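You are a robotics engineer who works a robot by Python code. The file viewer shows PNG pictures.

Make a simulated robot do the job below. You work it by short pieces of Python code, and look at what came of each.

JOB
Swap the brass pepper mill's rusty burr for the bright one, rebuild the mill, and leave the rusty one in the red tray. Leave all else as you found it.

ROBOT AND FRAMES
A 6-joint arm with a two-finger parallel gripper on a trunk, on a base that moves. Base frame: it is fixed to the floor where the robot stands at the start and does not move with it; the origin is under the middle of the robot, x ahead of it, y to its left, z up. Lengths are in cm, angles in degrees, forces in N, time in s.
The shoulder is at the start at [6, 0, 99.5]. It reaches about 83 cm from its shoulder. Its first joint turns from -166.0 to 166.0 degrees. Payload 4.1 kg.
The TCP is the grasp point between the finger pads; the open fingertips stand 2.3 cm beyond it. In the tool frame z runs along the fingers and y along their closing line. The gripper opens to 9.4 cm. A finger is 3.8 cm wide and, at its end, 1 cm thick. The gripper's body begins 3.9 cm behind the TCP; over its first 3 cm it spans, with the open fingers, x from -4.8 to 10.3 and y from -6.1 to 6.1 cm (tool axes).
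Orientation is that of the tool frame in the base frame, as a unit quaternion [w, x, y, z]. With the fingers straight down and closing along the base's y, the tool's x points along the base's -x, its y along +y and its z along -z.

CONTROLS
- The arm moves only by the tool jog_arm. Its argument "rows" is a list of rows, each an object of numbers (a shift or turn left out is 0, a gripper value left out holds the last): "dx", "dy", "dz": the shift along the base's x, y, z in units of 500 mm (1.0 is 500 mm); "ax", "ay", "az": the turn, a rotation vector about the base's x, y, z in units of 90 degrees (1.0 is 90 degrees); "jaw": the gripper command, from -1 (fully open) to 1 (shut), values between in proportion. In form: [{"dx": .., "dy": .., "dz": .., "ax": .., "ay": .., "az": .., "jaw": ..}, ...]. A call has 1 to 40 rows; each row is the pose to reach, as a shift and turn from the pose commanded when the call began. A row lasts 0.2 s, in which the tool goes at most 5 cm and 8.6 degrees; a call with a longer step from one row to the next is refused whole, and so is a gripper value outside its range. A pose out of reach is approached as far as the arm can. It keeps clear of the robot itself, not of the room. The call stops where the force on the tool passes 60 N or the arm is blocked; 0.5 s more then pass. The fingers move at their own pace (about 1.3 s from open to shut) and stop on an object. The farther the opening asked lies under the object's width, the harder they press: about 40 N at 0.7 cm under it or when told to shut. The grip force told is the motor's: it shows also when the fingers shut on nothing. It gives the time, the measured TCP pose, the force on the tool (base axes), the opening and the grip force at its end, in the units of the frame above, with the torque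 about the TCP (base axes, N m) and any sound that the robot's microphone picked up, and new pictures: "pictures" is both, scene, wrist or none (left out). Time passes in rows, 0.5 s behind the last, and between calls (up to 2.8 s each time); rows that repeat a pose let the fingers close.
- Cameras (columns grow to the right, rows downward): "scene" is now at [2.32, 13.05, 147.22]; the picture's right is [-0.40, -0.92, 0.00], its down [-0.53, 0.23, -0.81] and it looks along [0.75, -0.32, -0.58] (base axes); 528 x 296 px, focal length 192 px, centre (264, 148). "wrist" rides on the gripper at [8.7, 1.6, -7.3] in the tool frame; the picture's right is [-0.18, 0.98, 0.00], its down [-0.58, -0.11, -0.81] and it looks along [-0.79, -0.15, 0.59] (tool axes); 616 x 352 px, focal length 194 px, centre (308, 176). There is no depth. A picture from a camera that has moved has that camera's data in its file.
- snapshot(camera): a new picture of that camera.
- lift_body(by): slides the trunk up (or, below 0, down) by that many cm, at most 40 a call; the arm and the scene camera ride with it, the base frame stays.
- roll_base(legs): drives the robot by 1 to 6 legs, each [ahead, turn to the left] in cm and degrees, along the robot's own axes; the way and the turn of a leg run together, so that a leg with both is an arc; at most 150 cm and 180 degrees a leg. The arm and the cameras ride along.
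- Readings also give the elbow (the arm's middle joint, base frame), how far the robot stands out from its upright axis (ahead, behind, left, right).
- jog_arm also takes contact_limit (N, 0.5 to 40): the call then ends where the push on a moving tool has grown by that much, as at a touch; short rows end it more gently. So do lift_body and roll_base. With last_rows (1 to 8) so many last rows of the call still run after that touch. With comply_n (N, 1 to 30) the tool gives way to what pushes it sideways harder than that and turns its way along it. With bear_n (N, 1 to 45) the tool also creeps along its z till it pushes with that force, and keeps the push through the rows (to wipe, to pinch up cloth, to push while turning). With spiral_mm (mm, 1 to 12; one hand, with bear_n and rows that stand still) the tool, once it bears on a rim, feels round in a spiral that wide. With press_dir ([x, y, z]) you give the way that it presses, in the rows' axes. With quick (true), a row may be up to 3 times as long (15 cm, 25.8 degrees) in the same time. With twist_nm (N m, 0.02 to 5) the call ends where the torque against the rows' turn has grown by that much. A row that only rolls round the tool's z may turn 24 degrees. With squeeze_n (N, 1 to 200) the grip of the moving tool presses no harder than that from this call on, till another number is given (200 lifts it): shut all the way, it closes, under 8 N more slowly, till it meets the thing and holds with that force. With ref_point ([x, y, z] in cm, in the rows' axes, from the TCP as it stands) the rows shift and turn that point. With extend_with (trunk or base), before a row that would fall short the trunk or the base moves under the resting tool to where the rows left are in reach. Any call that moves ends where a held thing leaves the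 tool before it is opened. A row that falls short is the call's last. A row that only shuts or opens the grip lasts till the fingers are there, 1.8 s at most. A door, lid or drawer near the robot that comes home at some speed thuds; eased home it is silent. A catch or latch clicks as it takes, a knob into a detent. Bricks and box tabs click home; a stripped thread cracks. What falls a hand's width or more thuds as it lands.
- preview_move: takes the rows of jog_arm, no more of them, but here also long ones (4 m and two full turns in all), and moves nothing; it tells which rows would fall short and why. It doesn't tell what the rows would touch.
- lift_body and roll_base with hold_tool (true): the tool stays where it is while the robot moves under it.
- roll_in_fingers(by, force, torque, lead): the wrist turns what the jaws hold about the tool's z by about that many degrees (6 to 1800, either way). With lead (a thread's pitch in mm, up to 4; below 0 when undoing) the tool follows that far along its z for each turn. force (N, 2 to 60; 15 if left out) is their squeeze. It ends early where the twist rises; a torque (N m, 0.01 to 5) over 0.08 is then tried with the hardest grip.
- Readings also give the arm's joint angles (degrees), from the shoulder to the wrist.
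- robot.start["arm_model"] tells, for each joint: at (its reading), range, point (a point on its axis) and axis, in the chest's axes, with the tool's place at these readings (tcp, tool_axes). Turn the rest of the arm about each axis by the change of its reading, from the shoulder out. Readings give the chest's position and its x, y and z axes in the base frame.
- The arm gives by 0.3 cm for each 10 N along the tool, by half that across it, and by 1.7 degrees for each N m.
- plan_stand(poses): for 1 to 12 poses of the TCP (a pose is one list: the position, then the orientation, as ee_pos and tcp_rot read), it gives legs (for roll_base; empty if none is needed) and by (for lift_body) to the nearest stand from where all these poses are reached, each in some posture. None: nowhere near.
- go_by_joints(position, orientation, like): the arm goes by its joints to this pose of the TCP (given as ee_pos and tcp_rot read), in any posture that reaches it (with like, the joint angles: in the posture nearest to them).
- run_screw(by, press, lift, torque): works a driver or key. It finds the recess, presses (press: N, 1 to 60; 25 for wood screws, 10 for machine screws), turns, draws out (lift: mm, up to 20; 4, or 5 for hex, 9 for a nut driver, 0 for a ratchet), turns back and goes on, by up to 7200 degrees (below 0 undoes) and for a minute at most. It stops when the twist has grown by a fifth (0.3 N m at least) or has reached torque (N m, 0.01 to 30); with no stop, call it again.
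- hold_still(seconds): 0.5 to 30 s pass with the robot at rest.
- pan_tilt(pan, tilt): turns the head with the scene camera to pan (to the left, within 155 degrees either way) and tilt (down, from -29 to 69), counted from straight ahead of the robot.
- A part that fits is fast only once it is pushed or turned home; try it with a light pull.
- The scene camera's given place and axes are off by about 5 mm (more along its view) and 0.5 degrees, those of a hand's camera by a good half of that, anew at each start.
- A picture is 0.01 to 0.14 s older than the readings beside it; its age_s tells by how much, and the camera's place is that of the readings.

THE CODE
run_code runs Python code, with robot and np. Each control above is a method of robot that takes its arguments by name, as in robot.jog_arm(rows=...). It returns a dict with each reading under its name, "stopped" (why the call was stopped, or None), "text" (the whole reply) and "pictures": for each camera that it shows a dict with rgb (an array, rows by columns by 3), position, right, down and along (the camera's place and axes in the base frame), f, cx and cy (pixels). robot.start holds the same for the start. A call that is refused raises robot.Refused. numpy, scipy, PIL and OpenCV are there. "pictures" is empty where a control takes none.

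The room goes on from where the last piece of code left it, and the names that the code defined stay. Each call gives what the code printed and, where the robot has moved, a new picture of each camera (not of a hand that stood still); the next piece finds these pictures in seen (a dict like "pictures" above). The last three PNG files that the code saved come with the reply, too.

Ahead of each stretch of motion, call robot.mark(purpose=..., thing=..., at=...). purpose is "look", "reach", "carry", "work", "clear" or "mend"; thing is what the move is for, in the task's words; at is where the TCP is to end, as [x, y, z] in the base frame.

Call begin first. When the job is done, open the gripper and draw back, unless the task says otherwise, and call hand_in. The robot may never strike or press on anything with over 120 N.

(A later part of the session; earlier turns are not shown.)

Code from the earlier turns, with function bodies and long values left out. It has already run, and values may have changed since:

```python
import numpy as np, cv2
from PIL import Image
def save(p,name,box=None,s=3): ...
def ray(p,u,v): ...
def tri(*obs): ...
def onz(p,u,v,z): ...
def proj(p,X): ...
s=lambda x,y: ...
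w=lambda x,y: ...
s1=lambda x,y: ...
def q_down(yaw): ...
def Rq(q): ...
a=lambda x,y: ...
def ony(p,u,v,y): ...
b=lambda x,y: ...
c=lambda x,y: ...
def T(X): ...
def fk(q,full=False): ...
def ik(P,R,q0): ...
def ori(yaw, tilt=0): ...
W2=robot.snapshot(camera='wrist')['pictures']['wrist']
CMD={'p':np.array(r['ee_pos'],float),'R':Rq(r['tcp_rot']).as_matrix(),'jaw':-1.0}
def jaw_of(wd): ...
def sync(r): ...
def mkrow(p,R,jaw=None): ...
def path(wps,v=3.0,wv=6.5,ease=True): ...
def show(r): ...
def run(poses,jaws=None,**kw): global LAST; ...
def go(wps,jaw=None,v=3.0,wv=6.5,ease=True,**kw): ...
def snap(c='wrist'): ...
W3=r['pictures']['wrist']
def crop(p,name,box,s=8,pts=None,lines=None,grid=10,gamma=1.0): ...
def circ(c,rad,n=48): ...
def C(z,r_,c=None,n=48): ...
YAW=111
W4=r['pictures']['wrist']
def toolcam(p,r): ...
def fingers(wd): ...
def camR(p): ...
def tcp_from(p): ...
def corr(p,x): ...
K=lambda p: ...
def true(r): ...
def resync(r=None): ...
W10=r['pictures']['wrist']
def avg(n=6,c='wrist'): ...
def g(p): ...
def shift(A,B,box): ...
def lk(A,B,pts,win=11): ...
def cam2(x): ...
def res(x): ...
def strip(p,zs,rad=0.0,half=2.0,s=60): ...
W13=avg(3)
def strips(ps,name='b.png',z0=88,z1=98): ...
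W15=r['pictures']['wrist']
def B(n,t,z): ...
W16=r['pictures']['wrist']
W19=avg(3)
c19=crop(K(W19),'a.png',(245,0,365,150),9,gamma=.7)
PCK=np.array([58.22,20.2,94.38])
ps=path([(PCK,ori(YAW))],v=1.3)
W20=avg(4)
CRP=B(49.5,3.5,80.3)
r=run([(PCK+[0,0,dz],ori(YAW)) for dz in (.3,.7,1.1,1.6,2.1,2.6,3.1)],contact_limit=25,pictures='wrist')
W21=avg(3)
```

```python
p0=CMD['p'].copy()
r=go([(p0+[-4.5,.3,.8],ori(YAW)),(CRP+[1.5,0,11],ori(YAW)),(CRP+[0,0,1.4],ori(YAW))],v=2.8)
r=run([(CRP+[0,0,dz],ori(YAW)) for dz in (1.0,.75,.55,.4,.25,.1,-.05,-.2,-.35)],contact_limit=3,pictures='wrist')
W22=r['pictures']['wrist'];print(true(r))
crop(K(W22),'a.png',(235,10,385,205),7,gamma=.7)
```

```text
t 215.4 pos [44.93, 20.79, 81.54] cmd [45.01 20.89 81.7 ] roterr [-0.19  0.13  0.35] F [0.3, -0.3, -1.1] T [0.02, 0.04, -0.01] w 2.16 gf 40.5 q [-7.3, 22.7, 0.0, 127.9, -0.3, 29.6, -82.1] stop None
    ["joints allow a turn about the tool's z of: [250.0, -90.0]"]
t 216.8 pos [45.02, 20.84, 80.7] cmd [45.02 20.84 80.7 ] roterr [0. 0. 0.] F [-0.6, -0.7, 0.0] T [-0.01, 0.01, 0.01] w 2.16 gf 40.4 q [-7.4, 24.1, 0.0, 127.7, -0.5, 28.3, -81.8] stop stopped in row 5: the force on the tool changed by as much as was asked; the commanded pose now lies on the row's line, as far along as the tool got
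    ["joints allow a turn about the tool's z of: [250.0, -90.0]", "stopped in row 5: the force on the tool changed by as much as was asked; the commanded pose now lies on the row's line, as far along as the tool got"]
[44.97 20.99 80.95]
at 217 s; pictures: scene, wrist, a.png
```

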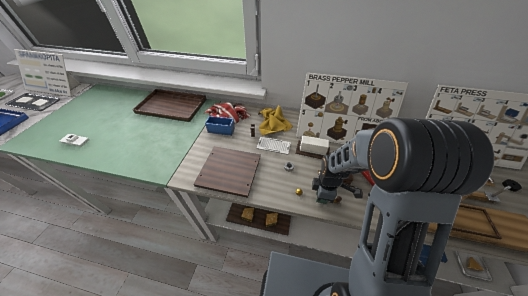

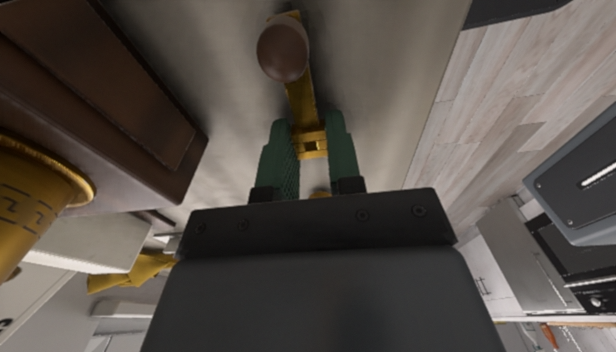

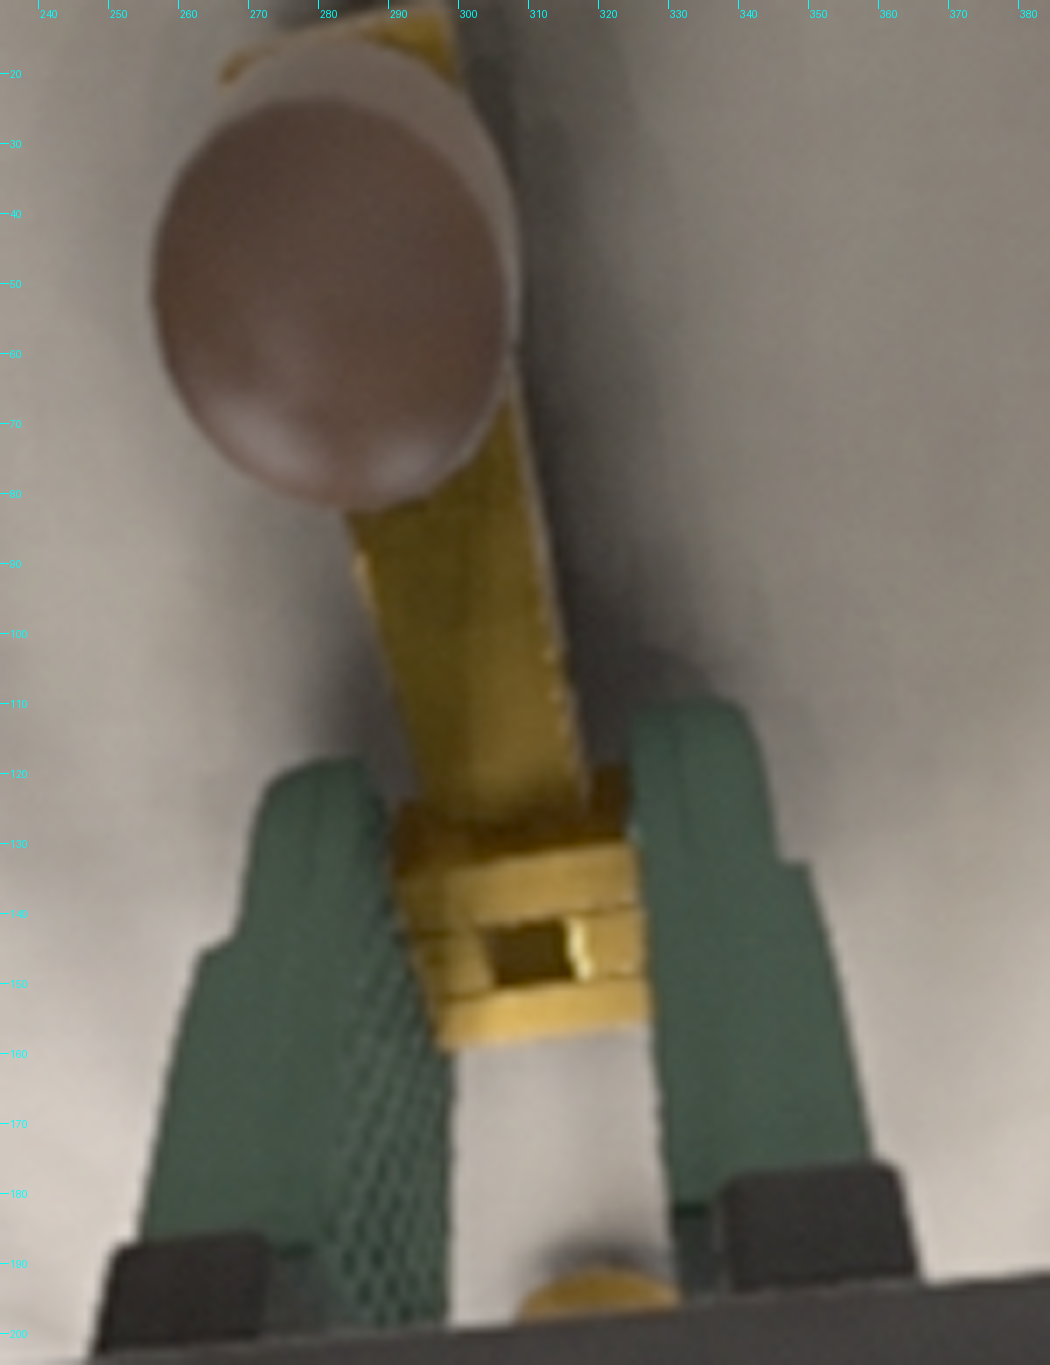

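```python
CMD['p']=np.array([CRP[0],CRP[1],80.78]);CMD['R']=ori(YAW);CRP=CMD['p'].copy()
robot.mark(purpose="clear",thing="crank of the pepper mill",at=list((CRP+[0,0,4]).round(1)))
r=run([(CRP,ori(YAW))],jaw_of(3.4));W23=avg(3)
robot.mark(purpose="reach",thing="brass body of the pepper mill",at=[58.2,20.2,91.8])
ps=path([(CRP+[0,0,4],ori(YAW)),(CRP+[1.5,0,13],ori(YAW)),([52.5,20.4,98.6],ori(YAW)),([58.25,20.2,97.6],ori(YAW))],v=3)
r=run(ps,[None]*3+[jaw_of(7.2)]*(len(ps)-3),pictures='both')
W24=avg(3);print(true(r))
crop(K(W23),'b.png',(235,10,385,205),7,gamma=.7)
c24=crop(K(W24),'a.png',(245,0,365,150),9,lines=[C(91.45,2.78),C(83.3,3.45),C(94.2,.25,n=10)],gamma=.7)
```

```text
t 217.6 pos [45.02, 20.84, 80.69] cmd [45.01 20.89 80.78] roterr [-0.41  0.01  0.35] F [-0.2, -0.4, -0.3] T [-0.04, -0.01, -0.03] w 3.35 gf 0.1 q [-7.5, 24.1, 0.0, 127.7, -0.5, 28.3, -81.7] stop None
    ['mean force: [-0.04, 0.03, -0.12]', "joints allow a turn about the tool's z of: [250.0, -90.0]"]
t 220.2 pos [58.2, 20.12, 97.57] cmd [58.25 20.2  97.6 ] roterr [-0.25  0.04  0.35] F [-0.3, 0.2, -1.1] T [0.01, 0.03, -0.01] w 7.15 gf 0.0 q [1.2, 22.2, 0.0, 94.1, -0.2, 63.8, -90.8] stop None
    ["joints allow a turn about the tool's z of: [260.0, -80.0]"]
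[58.13 20.15 97.73]
at 220 s; pictures: scene, wrist, b.png, a.png
```

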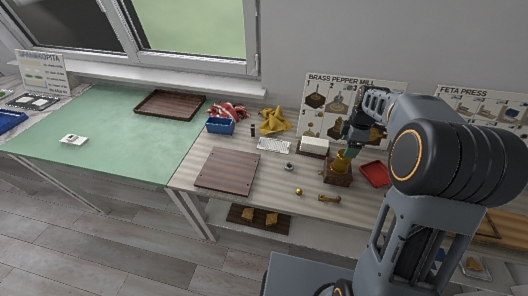

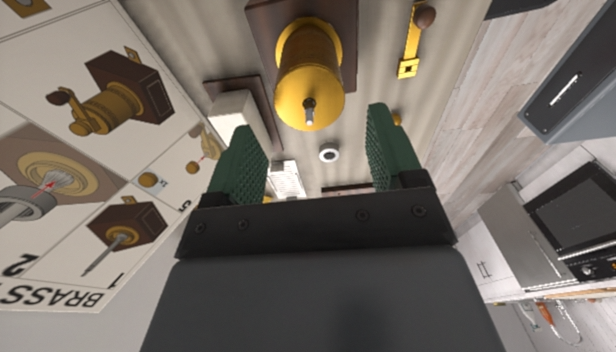

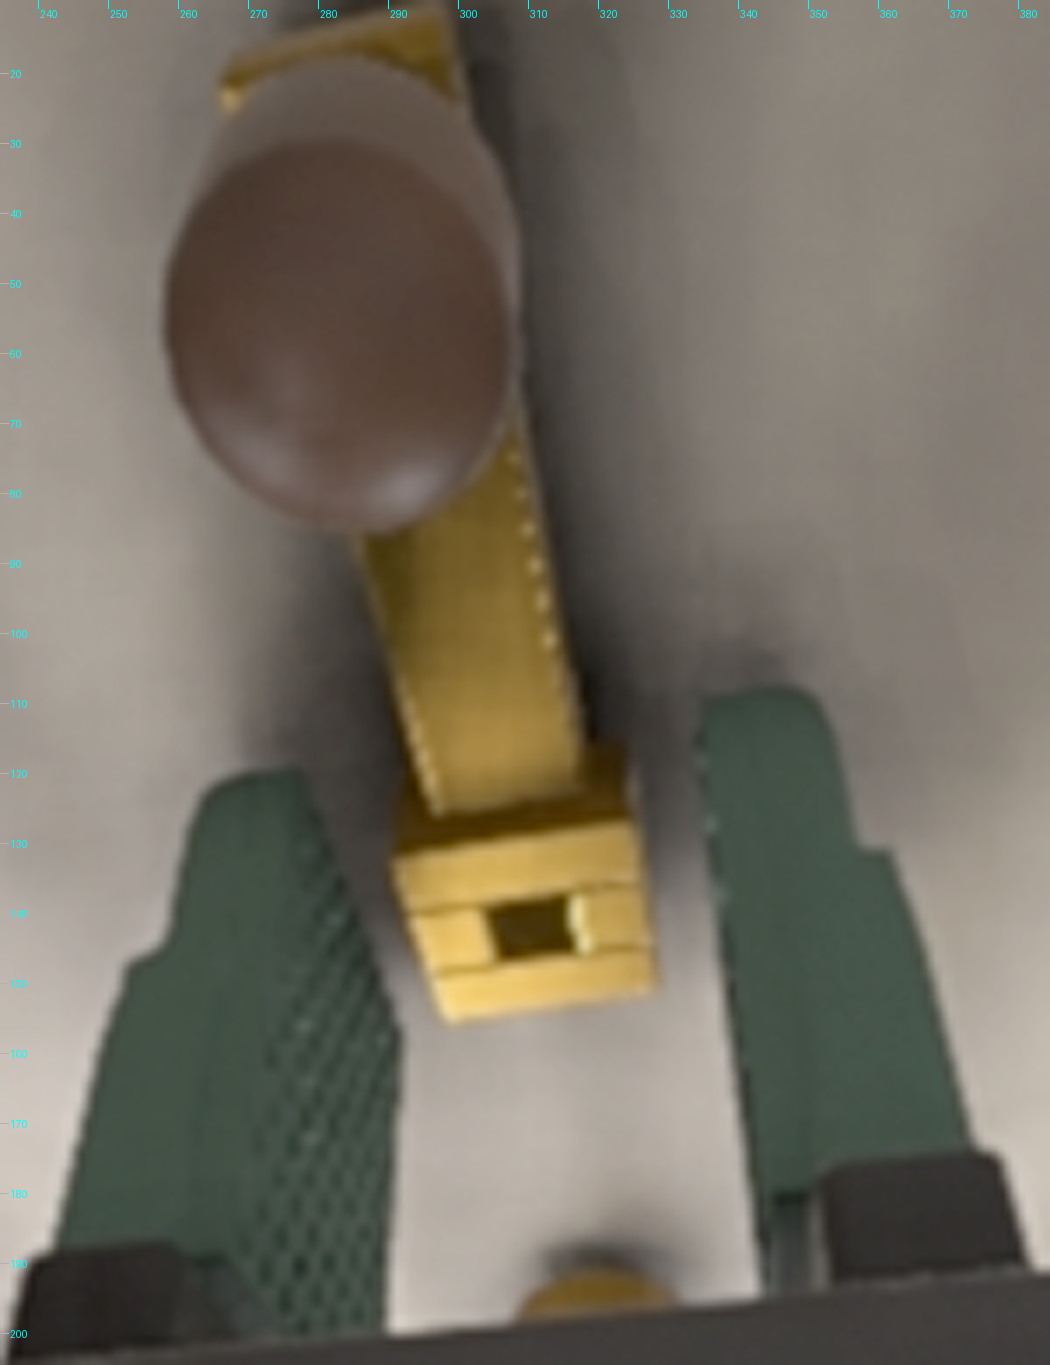

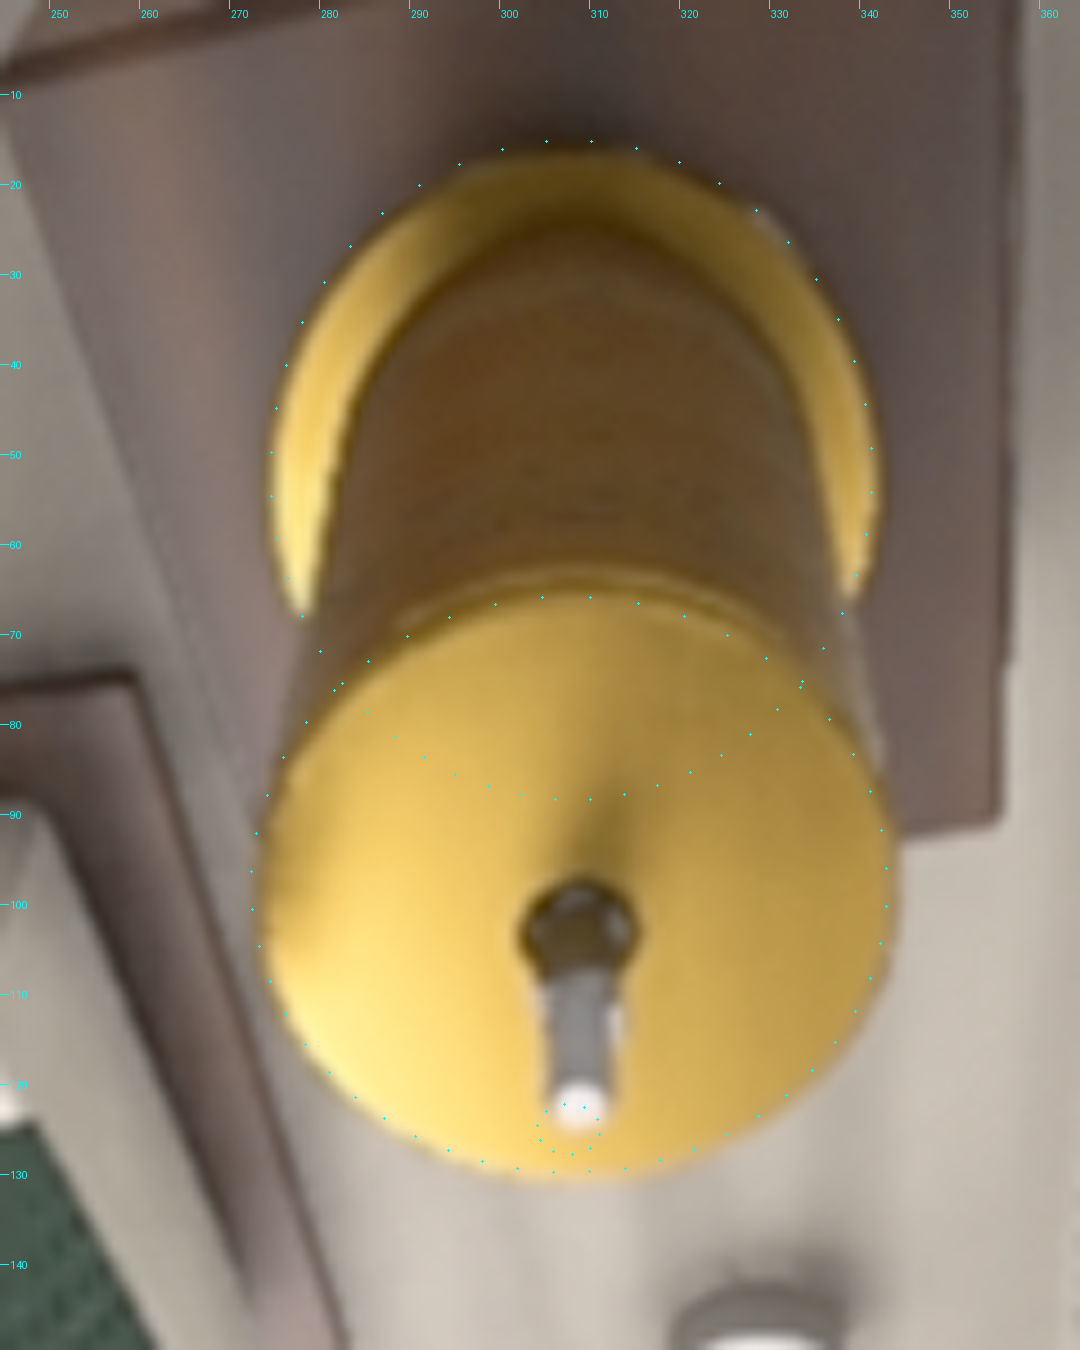

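```python
PB=np.array([58.22,20.2,91.7])
ps=path([(PB,ori(YAW))],v=1.8)
r=run(ps+[ps[-1]]*3,[jaw_of(6.8)]*len(ps)+[1.0]*3,pictures='wrist')
W25=avg(3);print(true(r))
crop(K(W25),'b.png',(215,30,405,215),6,gamma=.7)
F=np.array(r['mean force'])
if 5.0<r['grip_width']<5.9 and np.linalg.norm(F[:2])<8:
    PB=PB+np.r_[F[:2]*0.015,0]
    BDP=B(50,-12,86.5)
    robot.mark(purpose="carry",thing="brass body of the pepper mill",at=list(BDP.round(1)))
    r=run([(PB+[0,0,dz],ori(YAW)) for dz in (.3,.7,1.1,1.6,2.1,2.6)],contact_limit=25,pictures='wrist')
    W26=r['pictures']['wrist'];print(true(r))
    crop(K(W26),'a.png',(215,10,405,215),6,gamma=.7)
```

```text
t 223.1 pos [58.1, 20.19, 91.62] cmd [58.22 20.2  91.7 ] roterr [-0.25  0.04  0.35] F [-1.7, 0.3, 0.5] T [0.02, 0.04, -0.04] w 5.59 gf 39.8 q [1.2, 26.7, 0.0, 98.4, -0.2, 54.9, -90.8] stop None
    ['mean force: [0.41, -0.54, 0.27]', "joints allow a turn about the tool's z of: [260.0, -80.0]"]
[58.18 20.05 91.73]
t 224.7 pos [58.15, 19.97, 94.2] cmd [58.23 20.19 94.3 ] roterr [-0.25  0.04  0.35] F [-0.6, -0.8, -2.3] T [0.02, 0.0, -0.01] w 5.59 gf 40.2 q [1.3, 24.4, 0.0, 96.9, -0.2, 58.7, -90.9] stop None
    ["joints allow a turn about the tool's z of: [260.0, -80.0]"]
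[58.23 20.1  94.35]
at 225 s; pictures: scene, wrist, b.png, a.png
```

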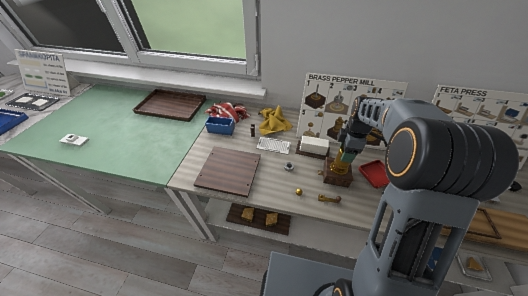

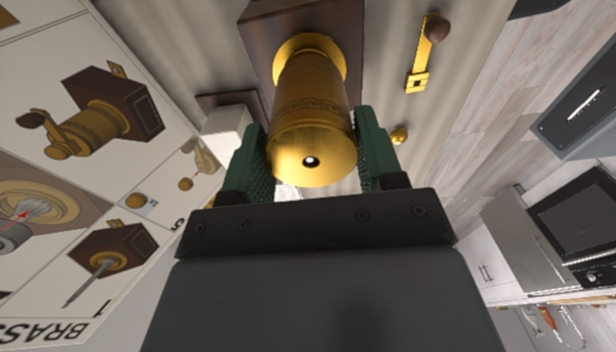

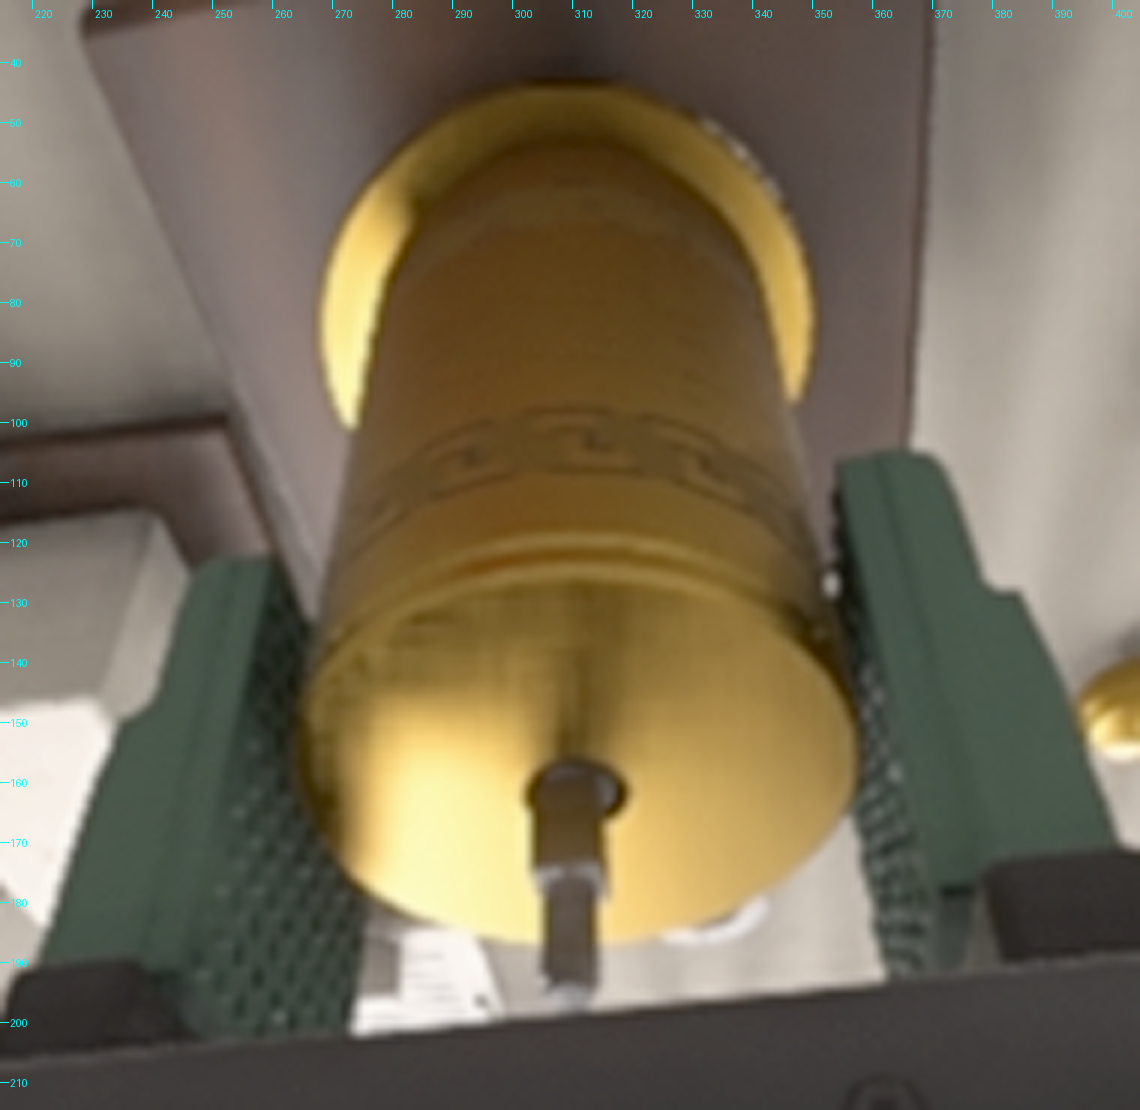

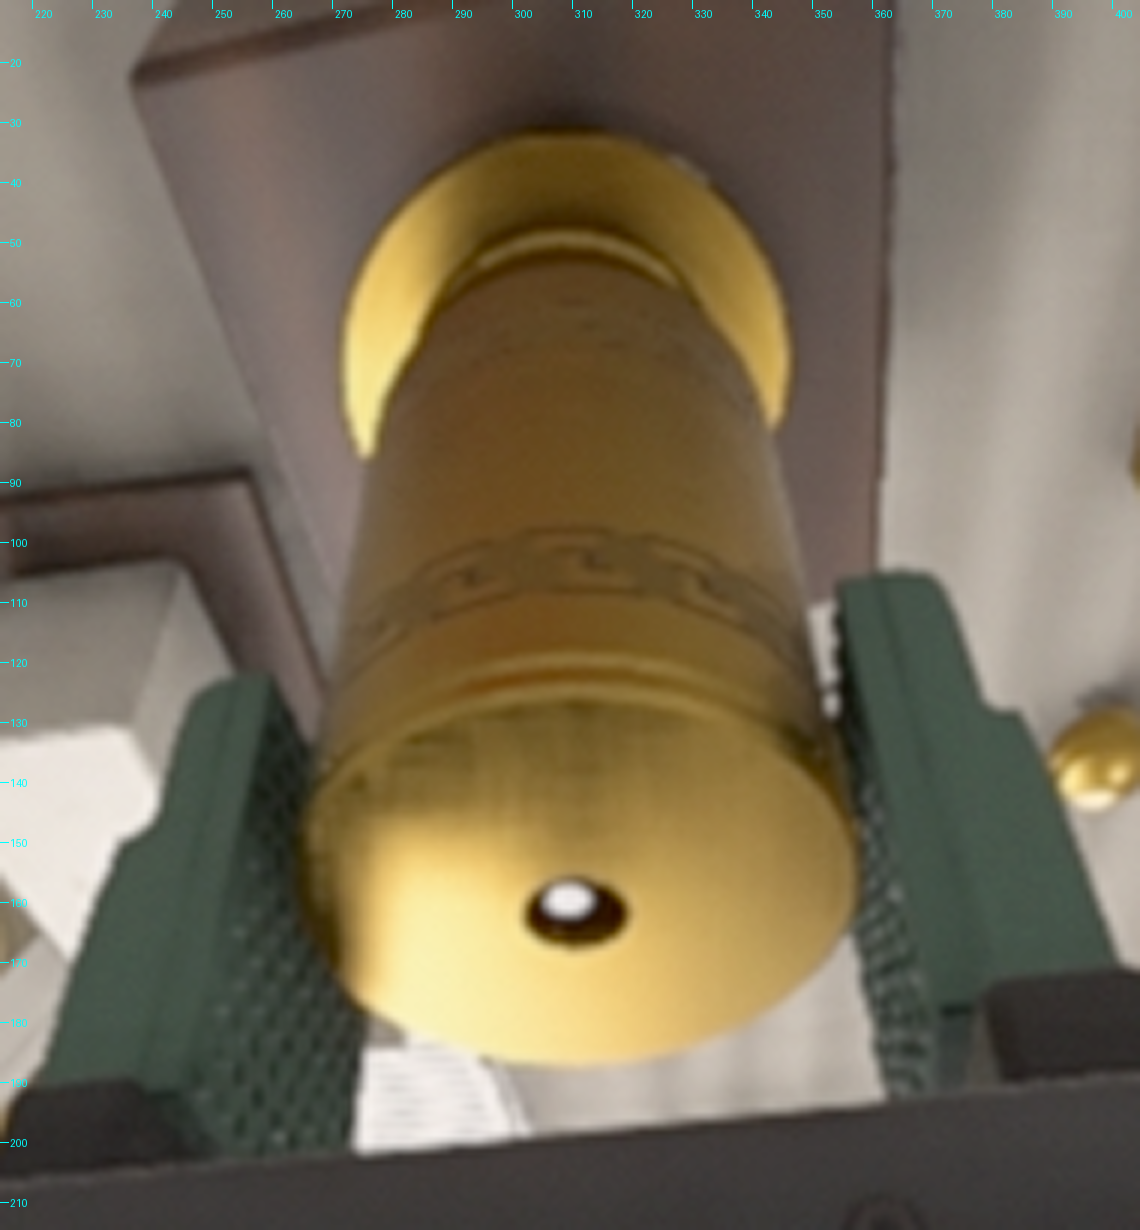

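```python
p0=PB+[0.03,0.01,0]
r=go([(p0+[0,0,8],ori(YAW)),(p0+[0,0,12.4],ori(YAW)),(p0+[-3.6,-6.5,12.4],ori(YAW)),(BDP+[0,0,9],ori(YAW)),(BDP+[0,0,1.3],ori(YAW))],v=2.6,pictures='wrist')
W27=r['pictures']['wrist']
r=run([(BDP+[0,0,dz],ori(YAW)) for dz in (.9,.65,.45,.25,.1,-.05,-.2,-.35,-.5,-.65)],contact_limit=4,pictures='both')
W28=avg(3);print(true(r));S28=r['pictures']['scene']
crop(K(W28),'a.png',(215,10,405,215),6,gamma=.7)
crop(K(W28),'b.png',(90,60,280,220),7,gamma=.7)
```

```text
t 228.6 pos [51.02, 6.58, 87.81] cmd [51.    6.58 87.8 ] roterr [-0.25  0.04  0.35] F [1.2, 0.2, -1.5] T [0.02, 0.02, 0.0] w 5.59 gf 39.9 q [17.4, 15.9, 0.0, 123.0, -0.3, 41.1, -106.8] stop None
    ["joints allow a turn about the tool's z of: [280.0, -60.0]"]
t 230.8 pos [51.12, 6.63, 85.95] cmd [51.    6.58 85.85] roterr [-0.25  0.04  0.35] F [-0.8, -0.3, 0.0] T [-0.01, -0.01, -0.07] w 5.59 gf 40.2 q [17.5, 18.6, 0.0, 123.6, -0.3, 37.8, -106.9] stop None
    ["joints allow a turn about the tool's z of: [280.0, -60.0]"]
[51.04  6.6  86.  ]
at 231 s; pictures: scene, wrist, a.png, b.png
```

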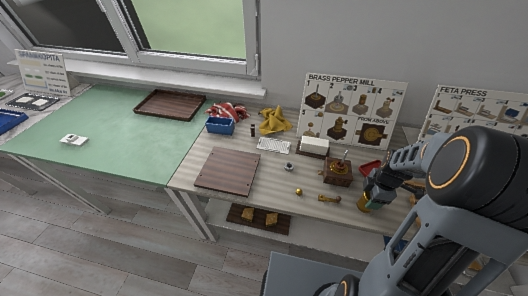

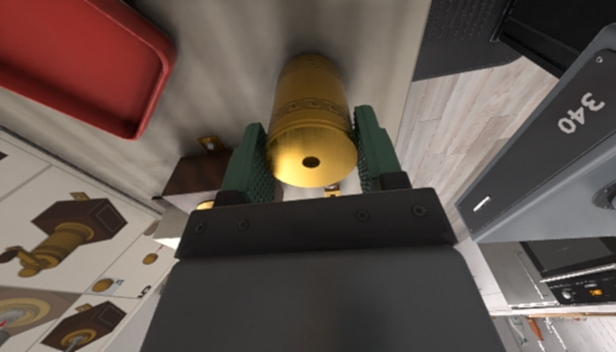

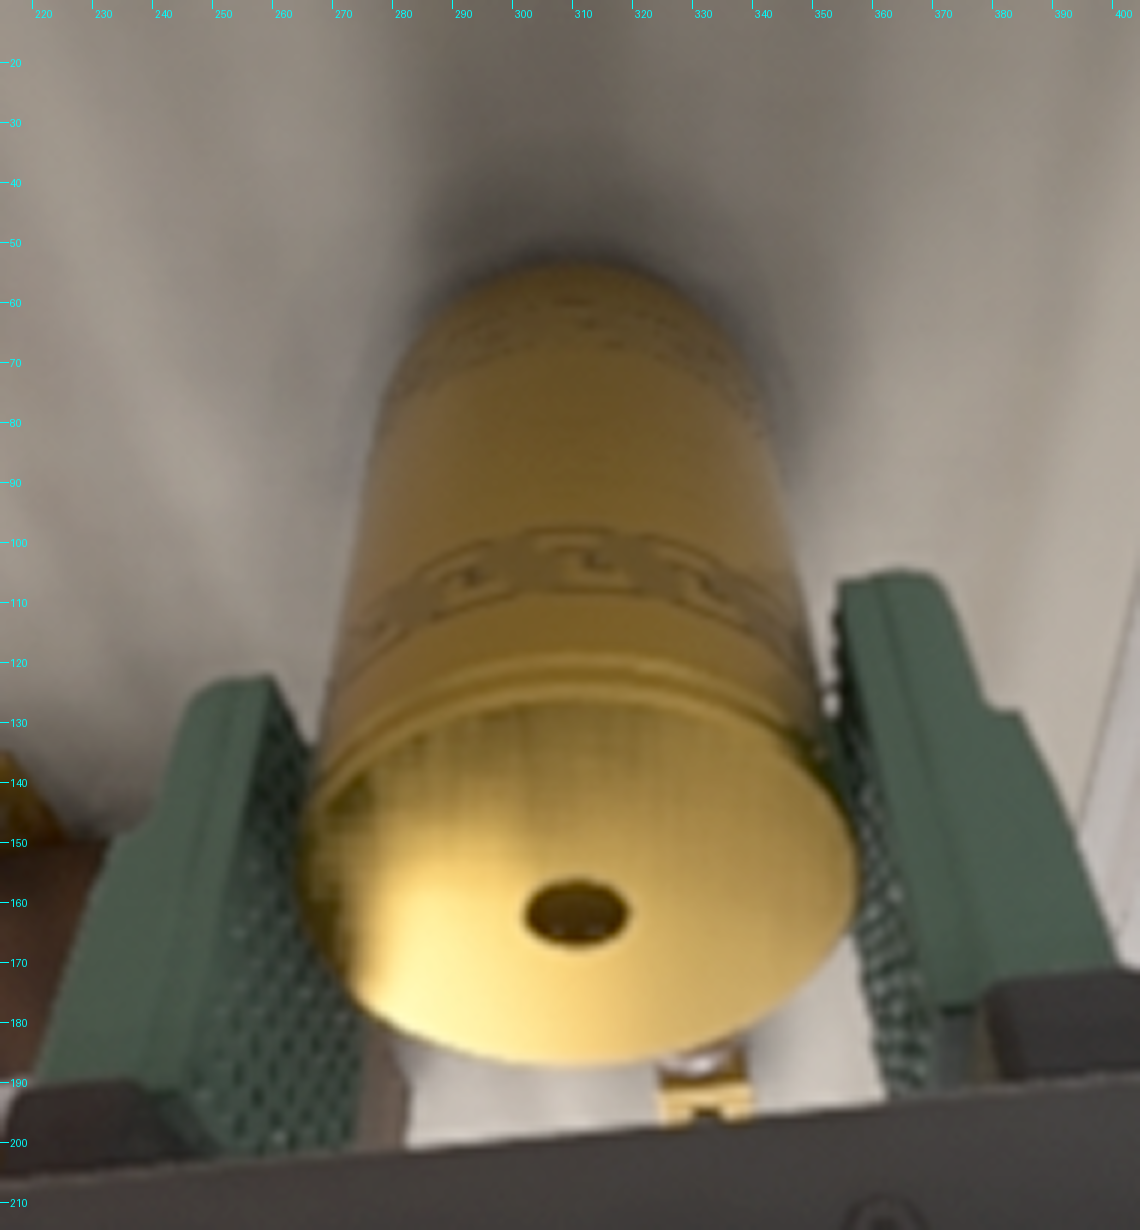

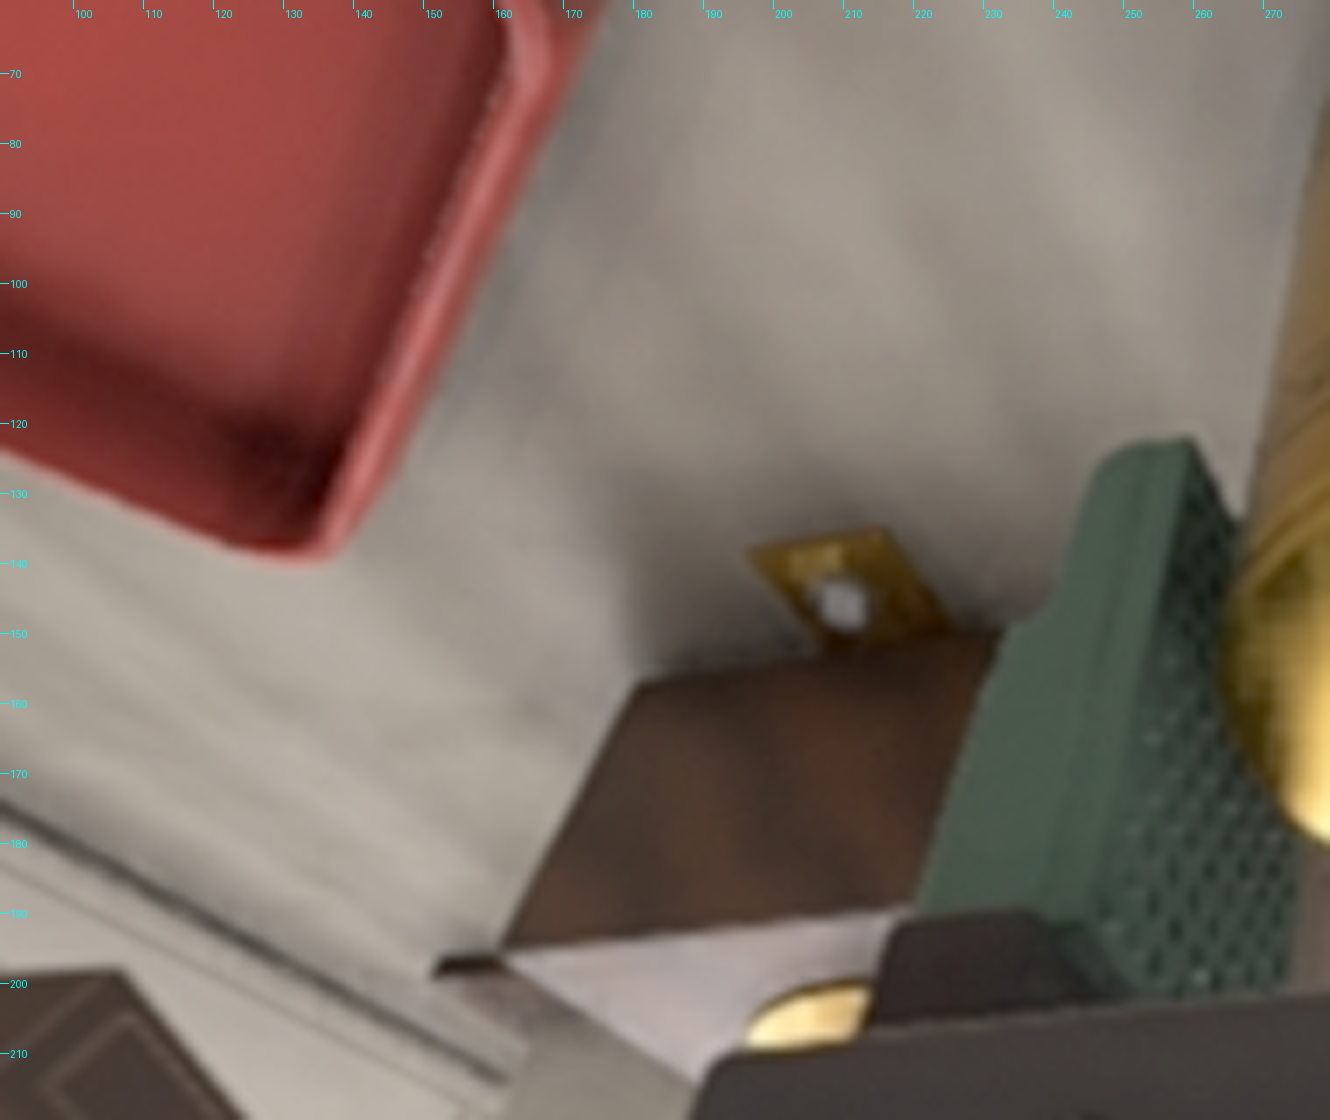

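```python
p0=CMD['p'].copy()
r=run([(p0+[0,0,dz],ori(YAW)) for dz in (-.08,-.16,-.16,-.16)],contact_limit=3)
S28=avg(5,'scene')
crop(S28,'a.png',(310,135,410,220),12,gamma=.8)
crop(K(W27),'b.png',(90,60,280,220),7,gamma=.7)
```

```text
t 231.8 pos [51.12, 6.63, 85.95] cmd [51.12  6.63 85.95] roterr [0. 0. 0.] F [0.9, 1.1, -2.7] T [0.01, -0.02, 0.04] w 5.59 gf 39.8 q [17.5, 18.6, 0.0, 123.6, -0.3, 37.9, -106.9] stop stopped in row 2: the force on the tool changed by as much as was asked; the commanded pose now lies on the row's line, as far along as the tool got
    ["joints allow a turn about the tool's z of: [280.0, -60.0]", "stopped in row 2: the force on the tool changed by as much as was asked; the commanded pose now lies on the row's line, as far along as the tool got"]
at 232 s; pictures: scene, wrist, a.png, b.png
```

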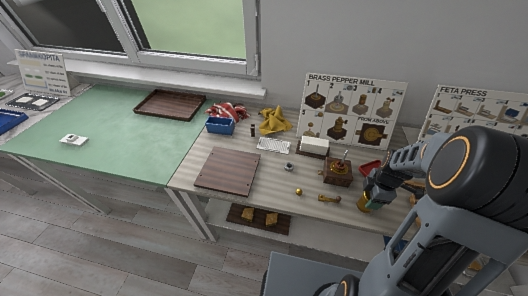

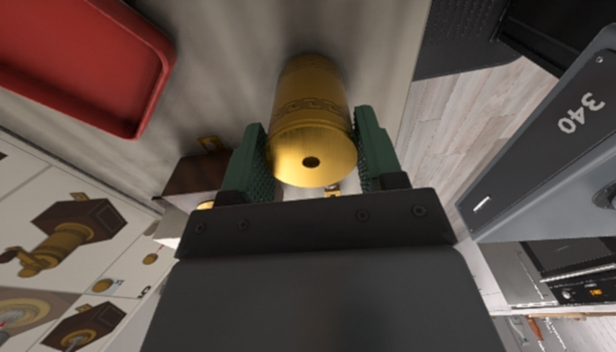

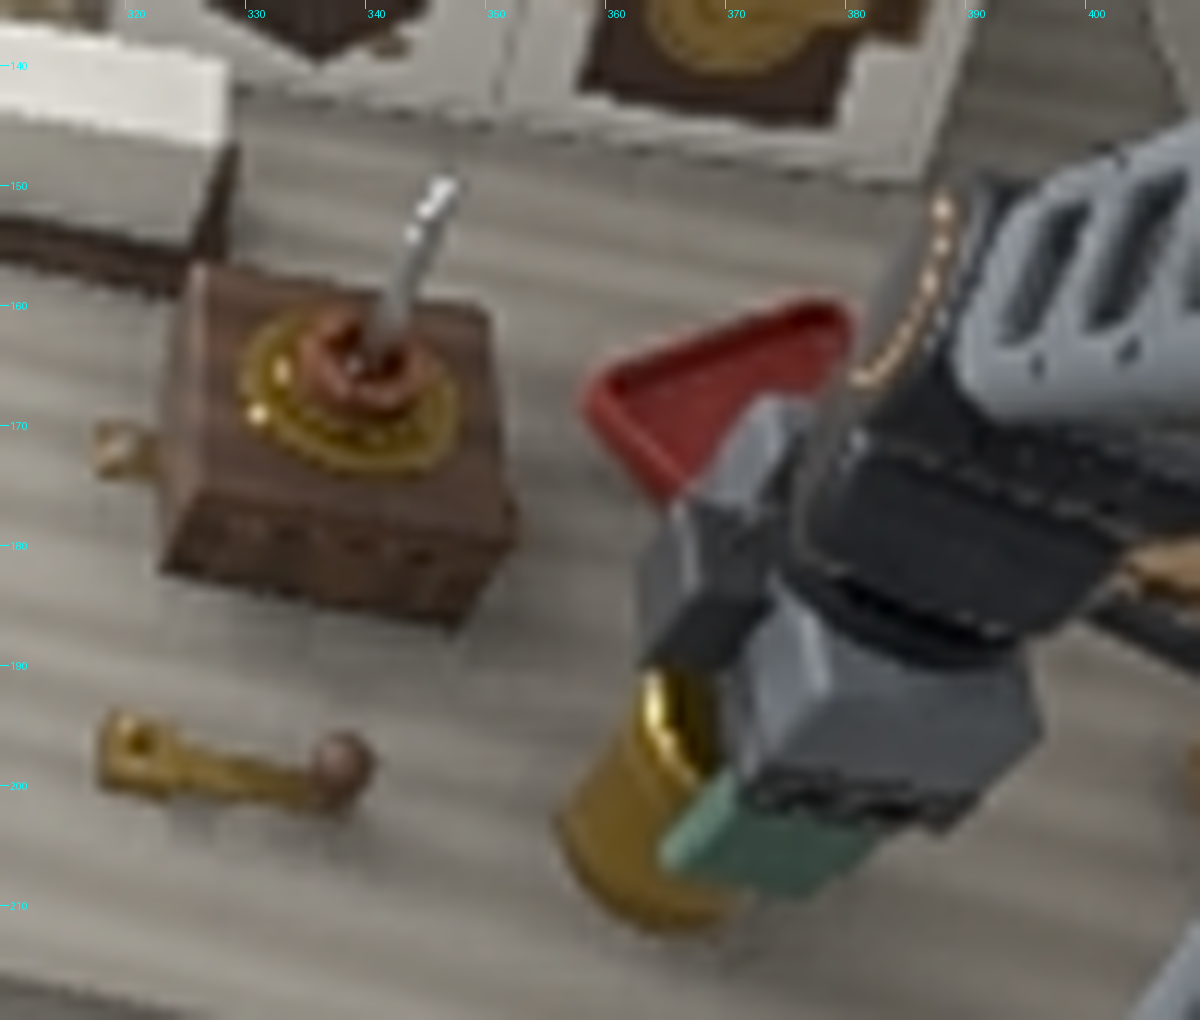

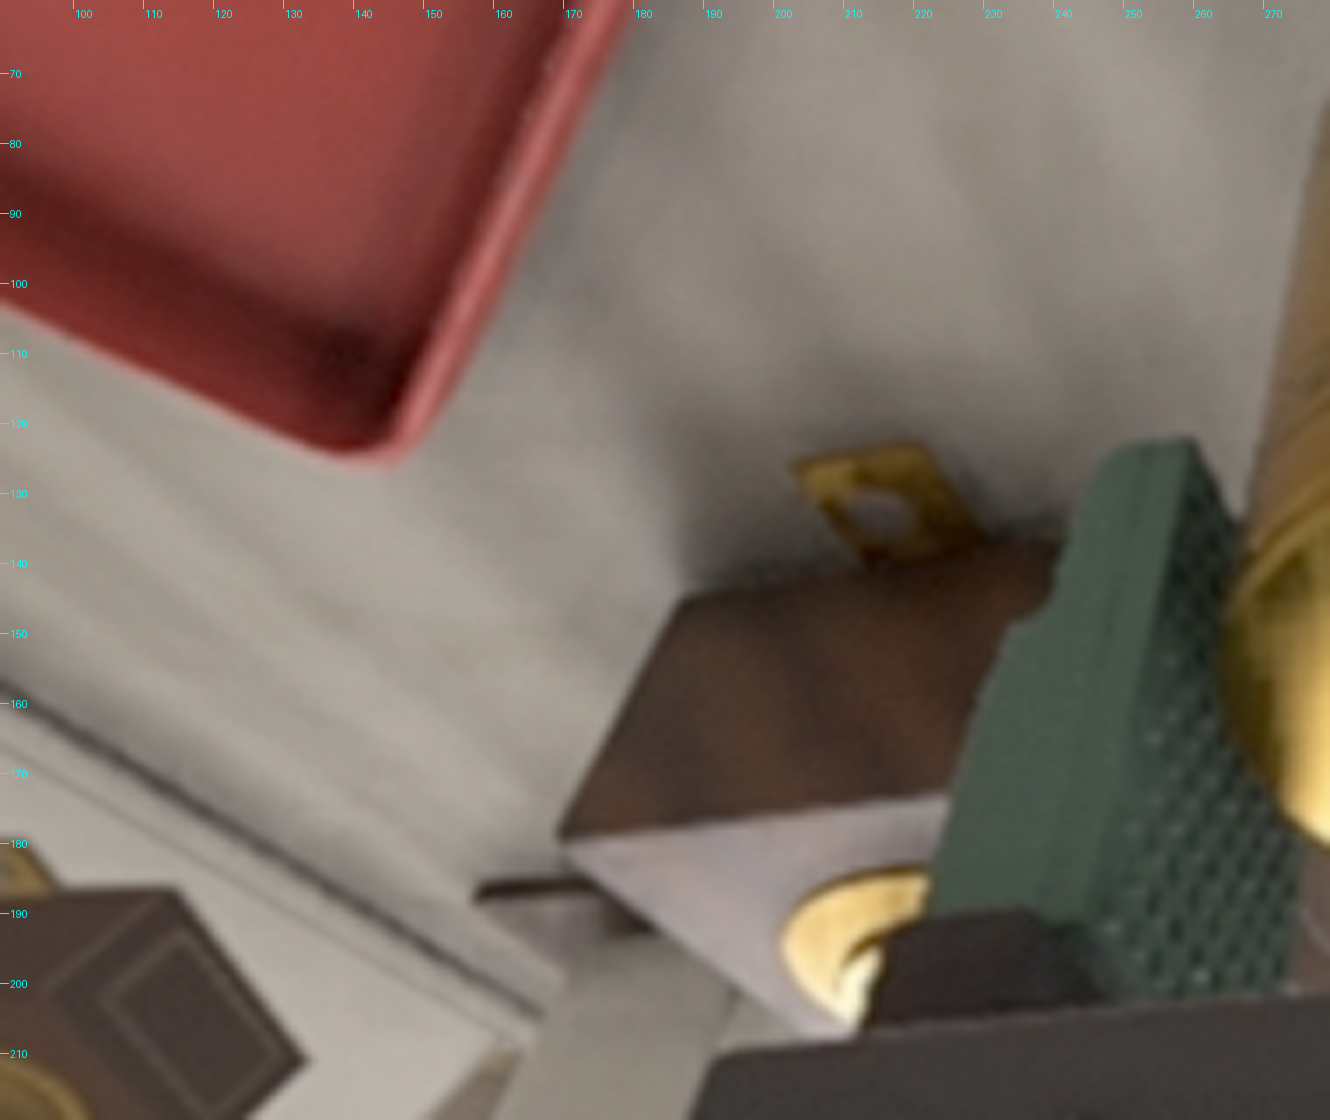

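```python
CMD['p']=np.array([51.0,6.58,85.88]);CMD['R']=ori(YAW);BDP=CMD['p'].copy()
def ringfit(p,box,thr=None):
    x0,y0,x1,y1=box;G=g(p)[y0:y1,x0:x1];s=8
    G=cv2.resize(G,None,fx=s,fy=s,interpolation=cv2.INTER_CUBIC)
    return G
views=dict(W2=W2,W4=W4,W10=W10,W16=W16,W19=W19,W24=W24)
BC=np.array([50.3,37.9,79.6]);ims=[]
def overlay_burr(BC,ro,ri,h):
    ims=[]
    for n,p in views.items():
        u,v=proj(K(p),BC).round().astype(int)
        hw=34 if n in('W2','W16') else 17
        crop(K(p),'t.png',(u-hw,v-hw,u+hw,v+hw),int(238/hw),lines=[circ(BC,ro,24),circ(BC,ri,16),circ(BC-[0,0,h],ro,24)],grid=5 if hw<20 else 10)
        ims.append(np.array(Image.open('t.png')))
    Image.fromarray(np.vstack([np.hstack(ims[:3]),np.hstack(ims[3:])])).save('a.png')
x,e=tri((K(W2),541,86.3),(K(W4),328.7,152.6),(K(W10),238.3,150.2),(K(W19),329.7,153.2));print(x,e)
overlay_burr(x,1.8,1.05,x[2]-78.05)
import os;os.remove('t.png')
# tray rim corners
w3=lambda X,Y:(K(W3),615-X/2.5,351-Y/2.5)
print([onz(*w3(*q),79.6) for q in ((903,655),(1060,643),(1175,848),(965,878))])
print(tri(w3(903,655),(K(W28),177,44)),tri(w3(1060,643),(K(W28),134,141)))
```

```text
[50.59 38.43 79.5 ] [0.15, 0.12, 0.17, 0.15]
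[array([67.08, 13.37, 79.6 ]), array([75.96,  7.41, 79.6 ]), array([69.57, -1.21, 79.6 ]), array([60.58,  4.5 , 79.6 ])]
(array([78.24, 18.79, 53.02]), [4.04, 4.04]) (array([63.91,  7.04, 87.77]), [3.63, 3.63])
at 232 s; pictures: a.png
```

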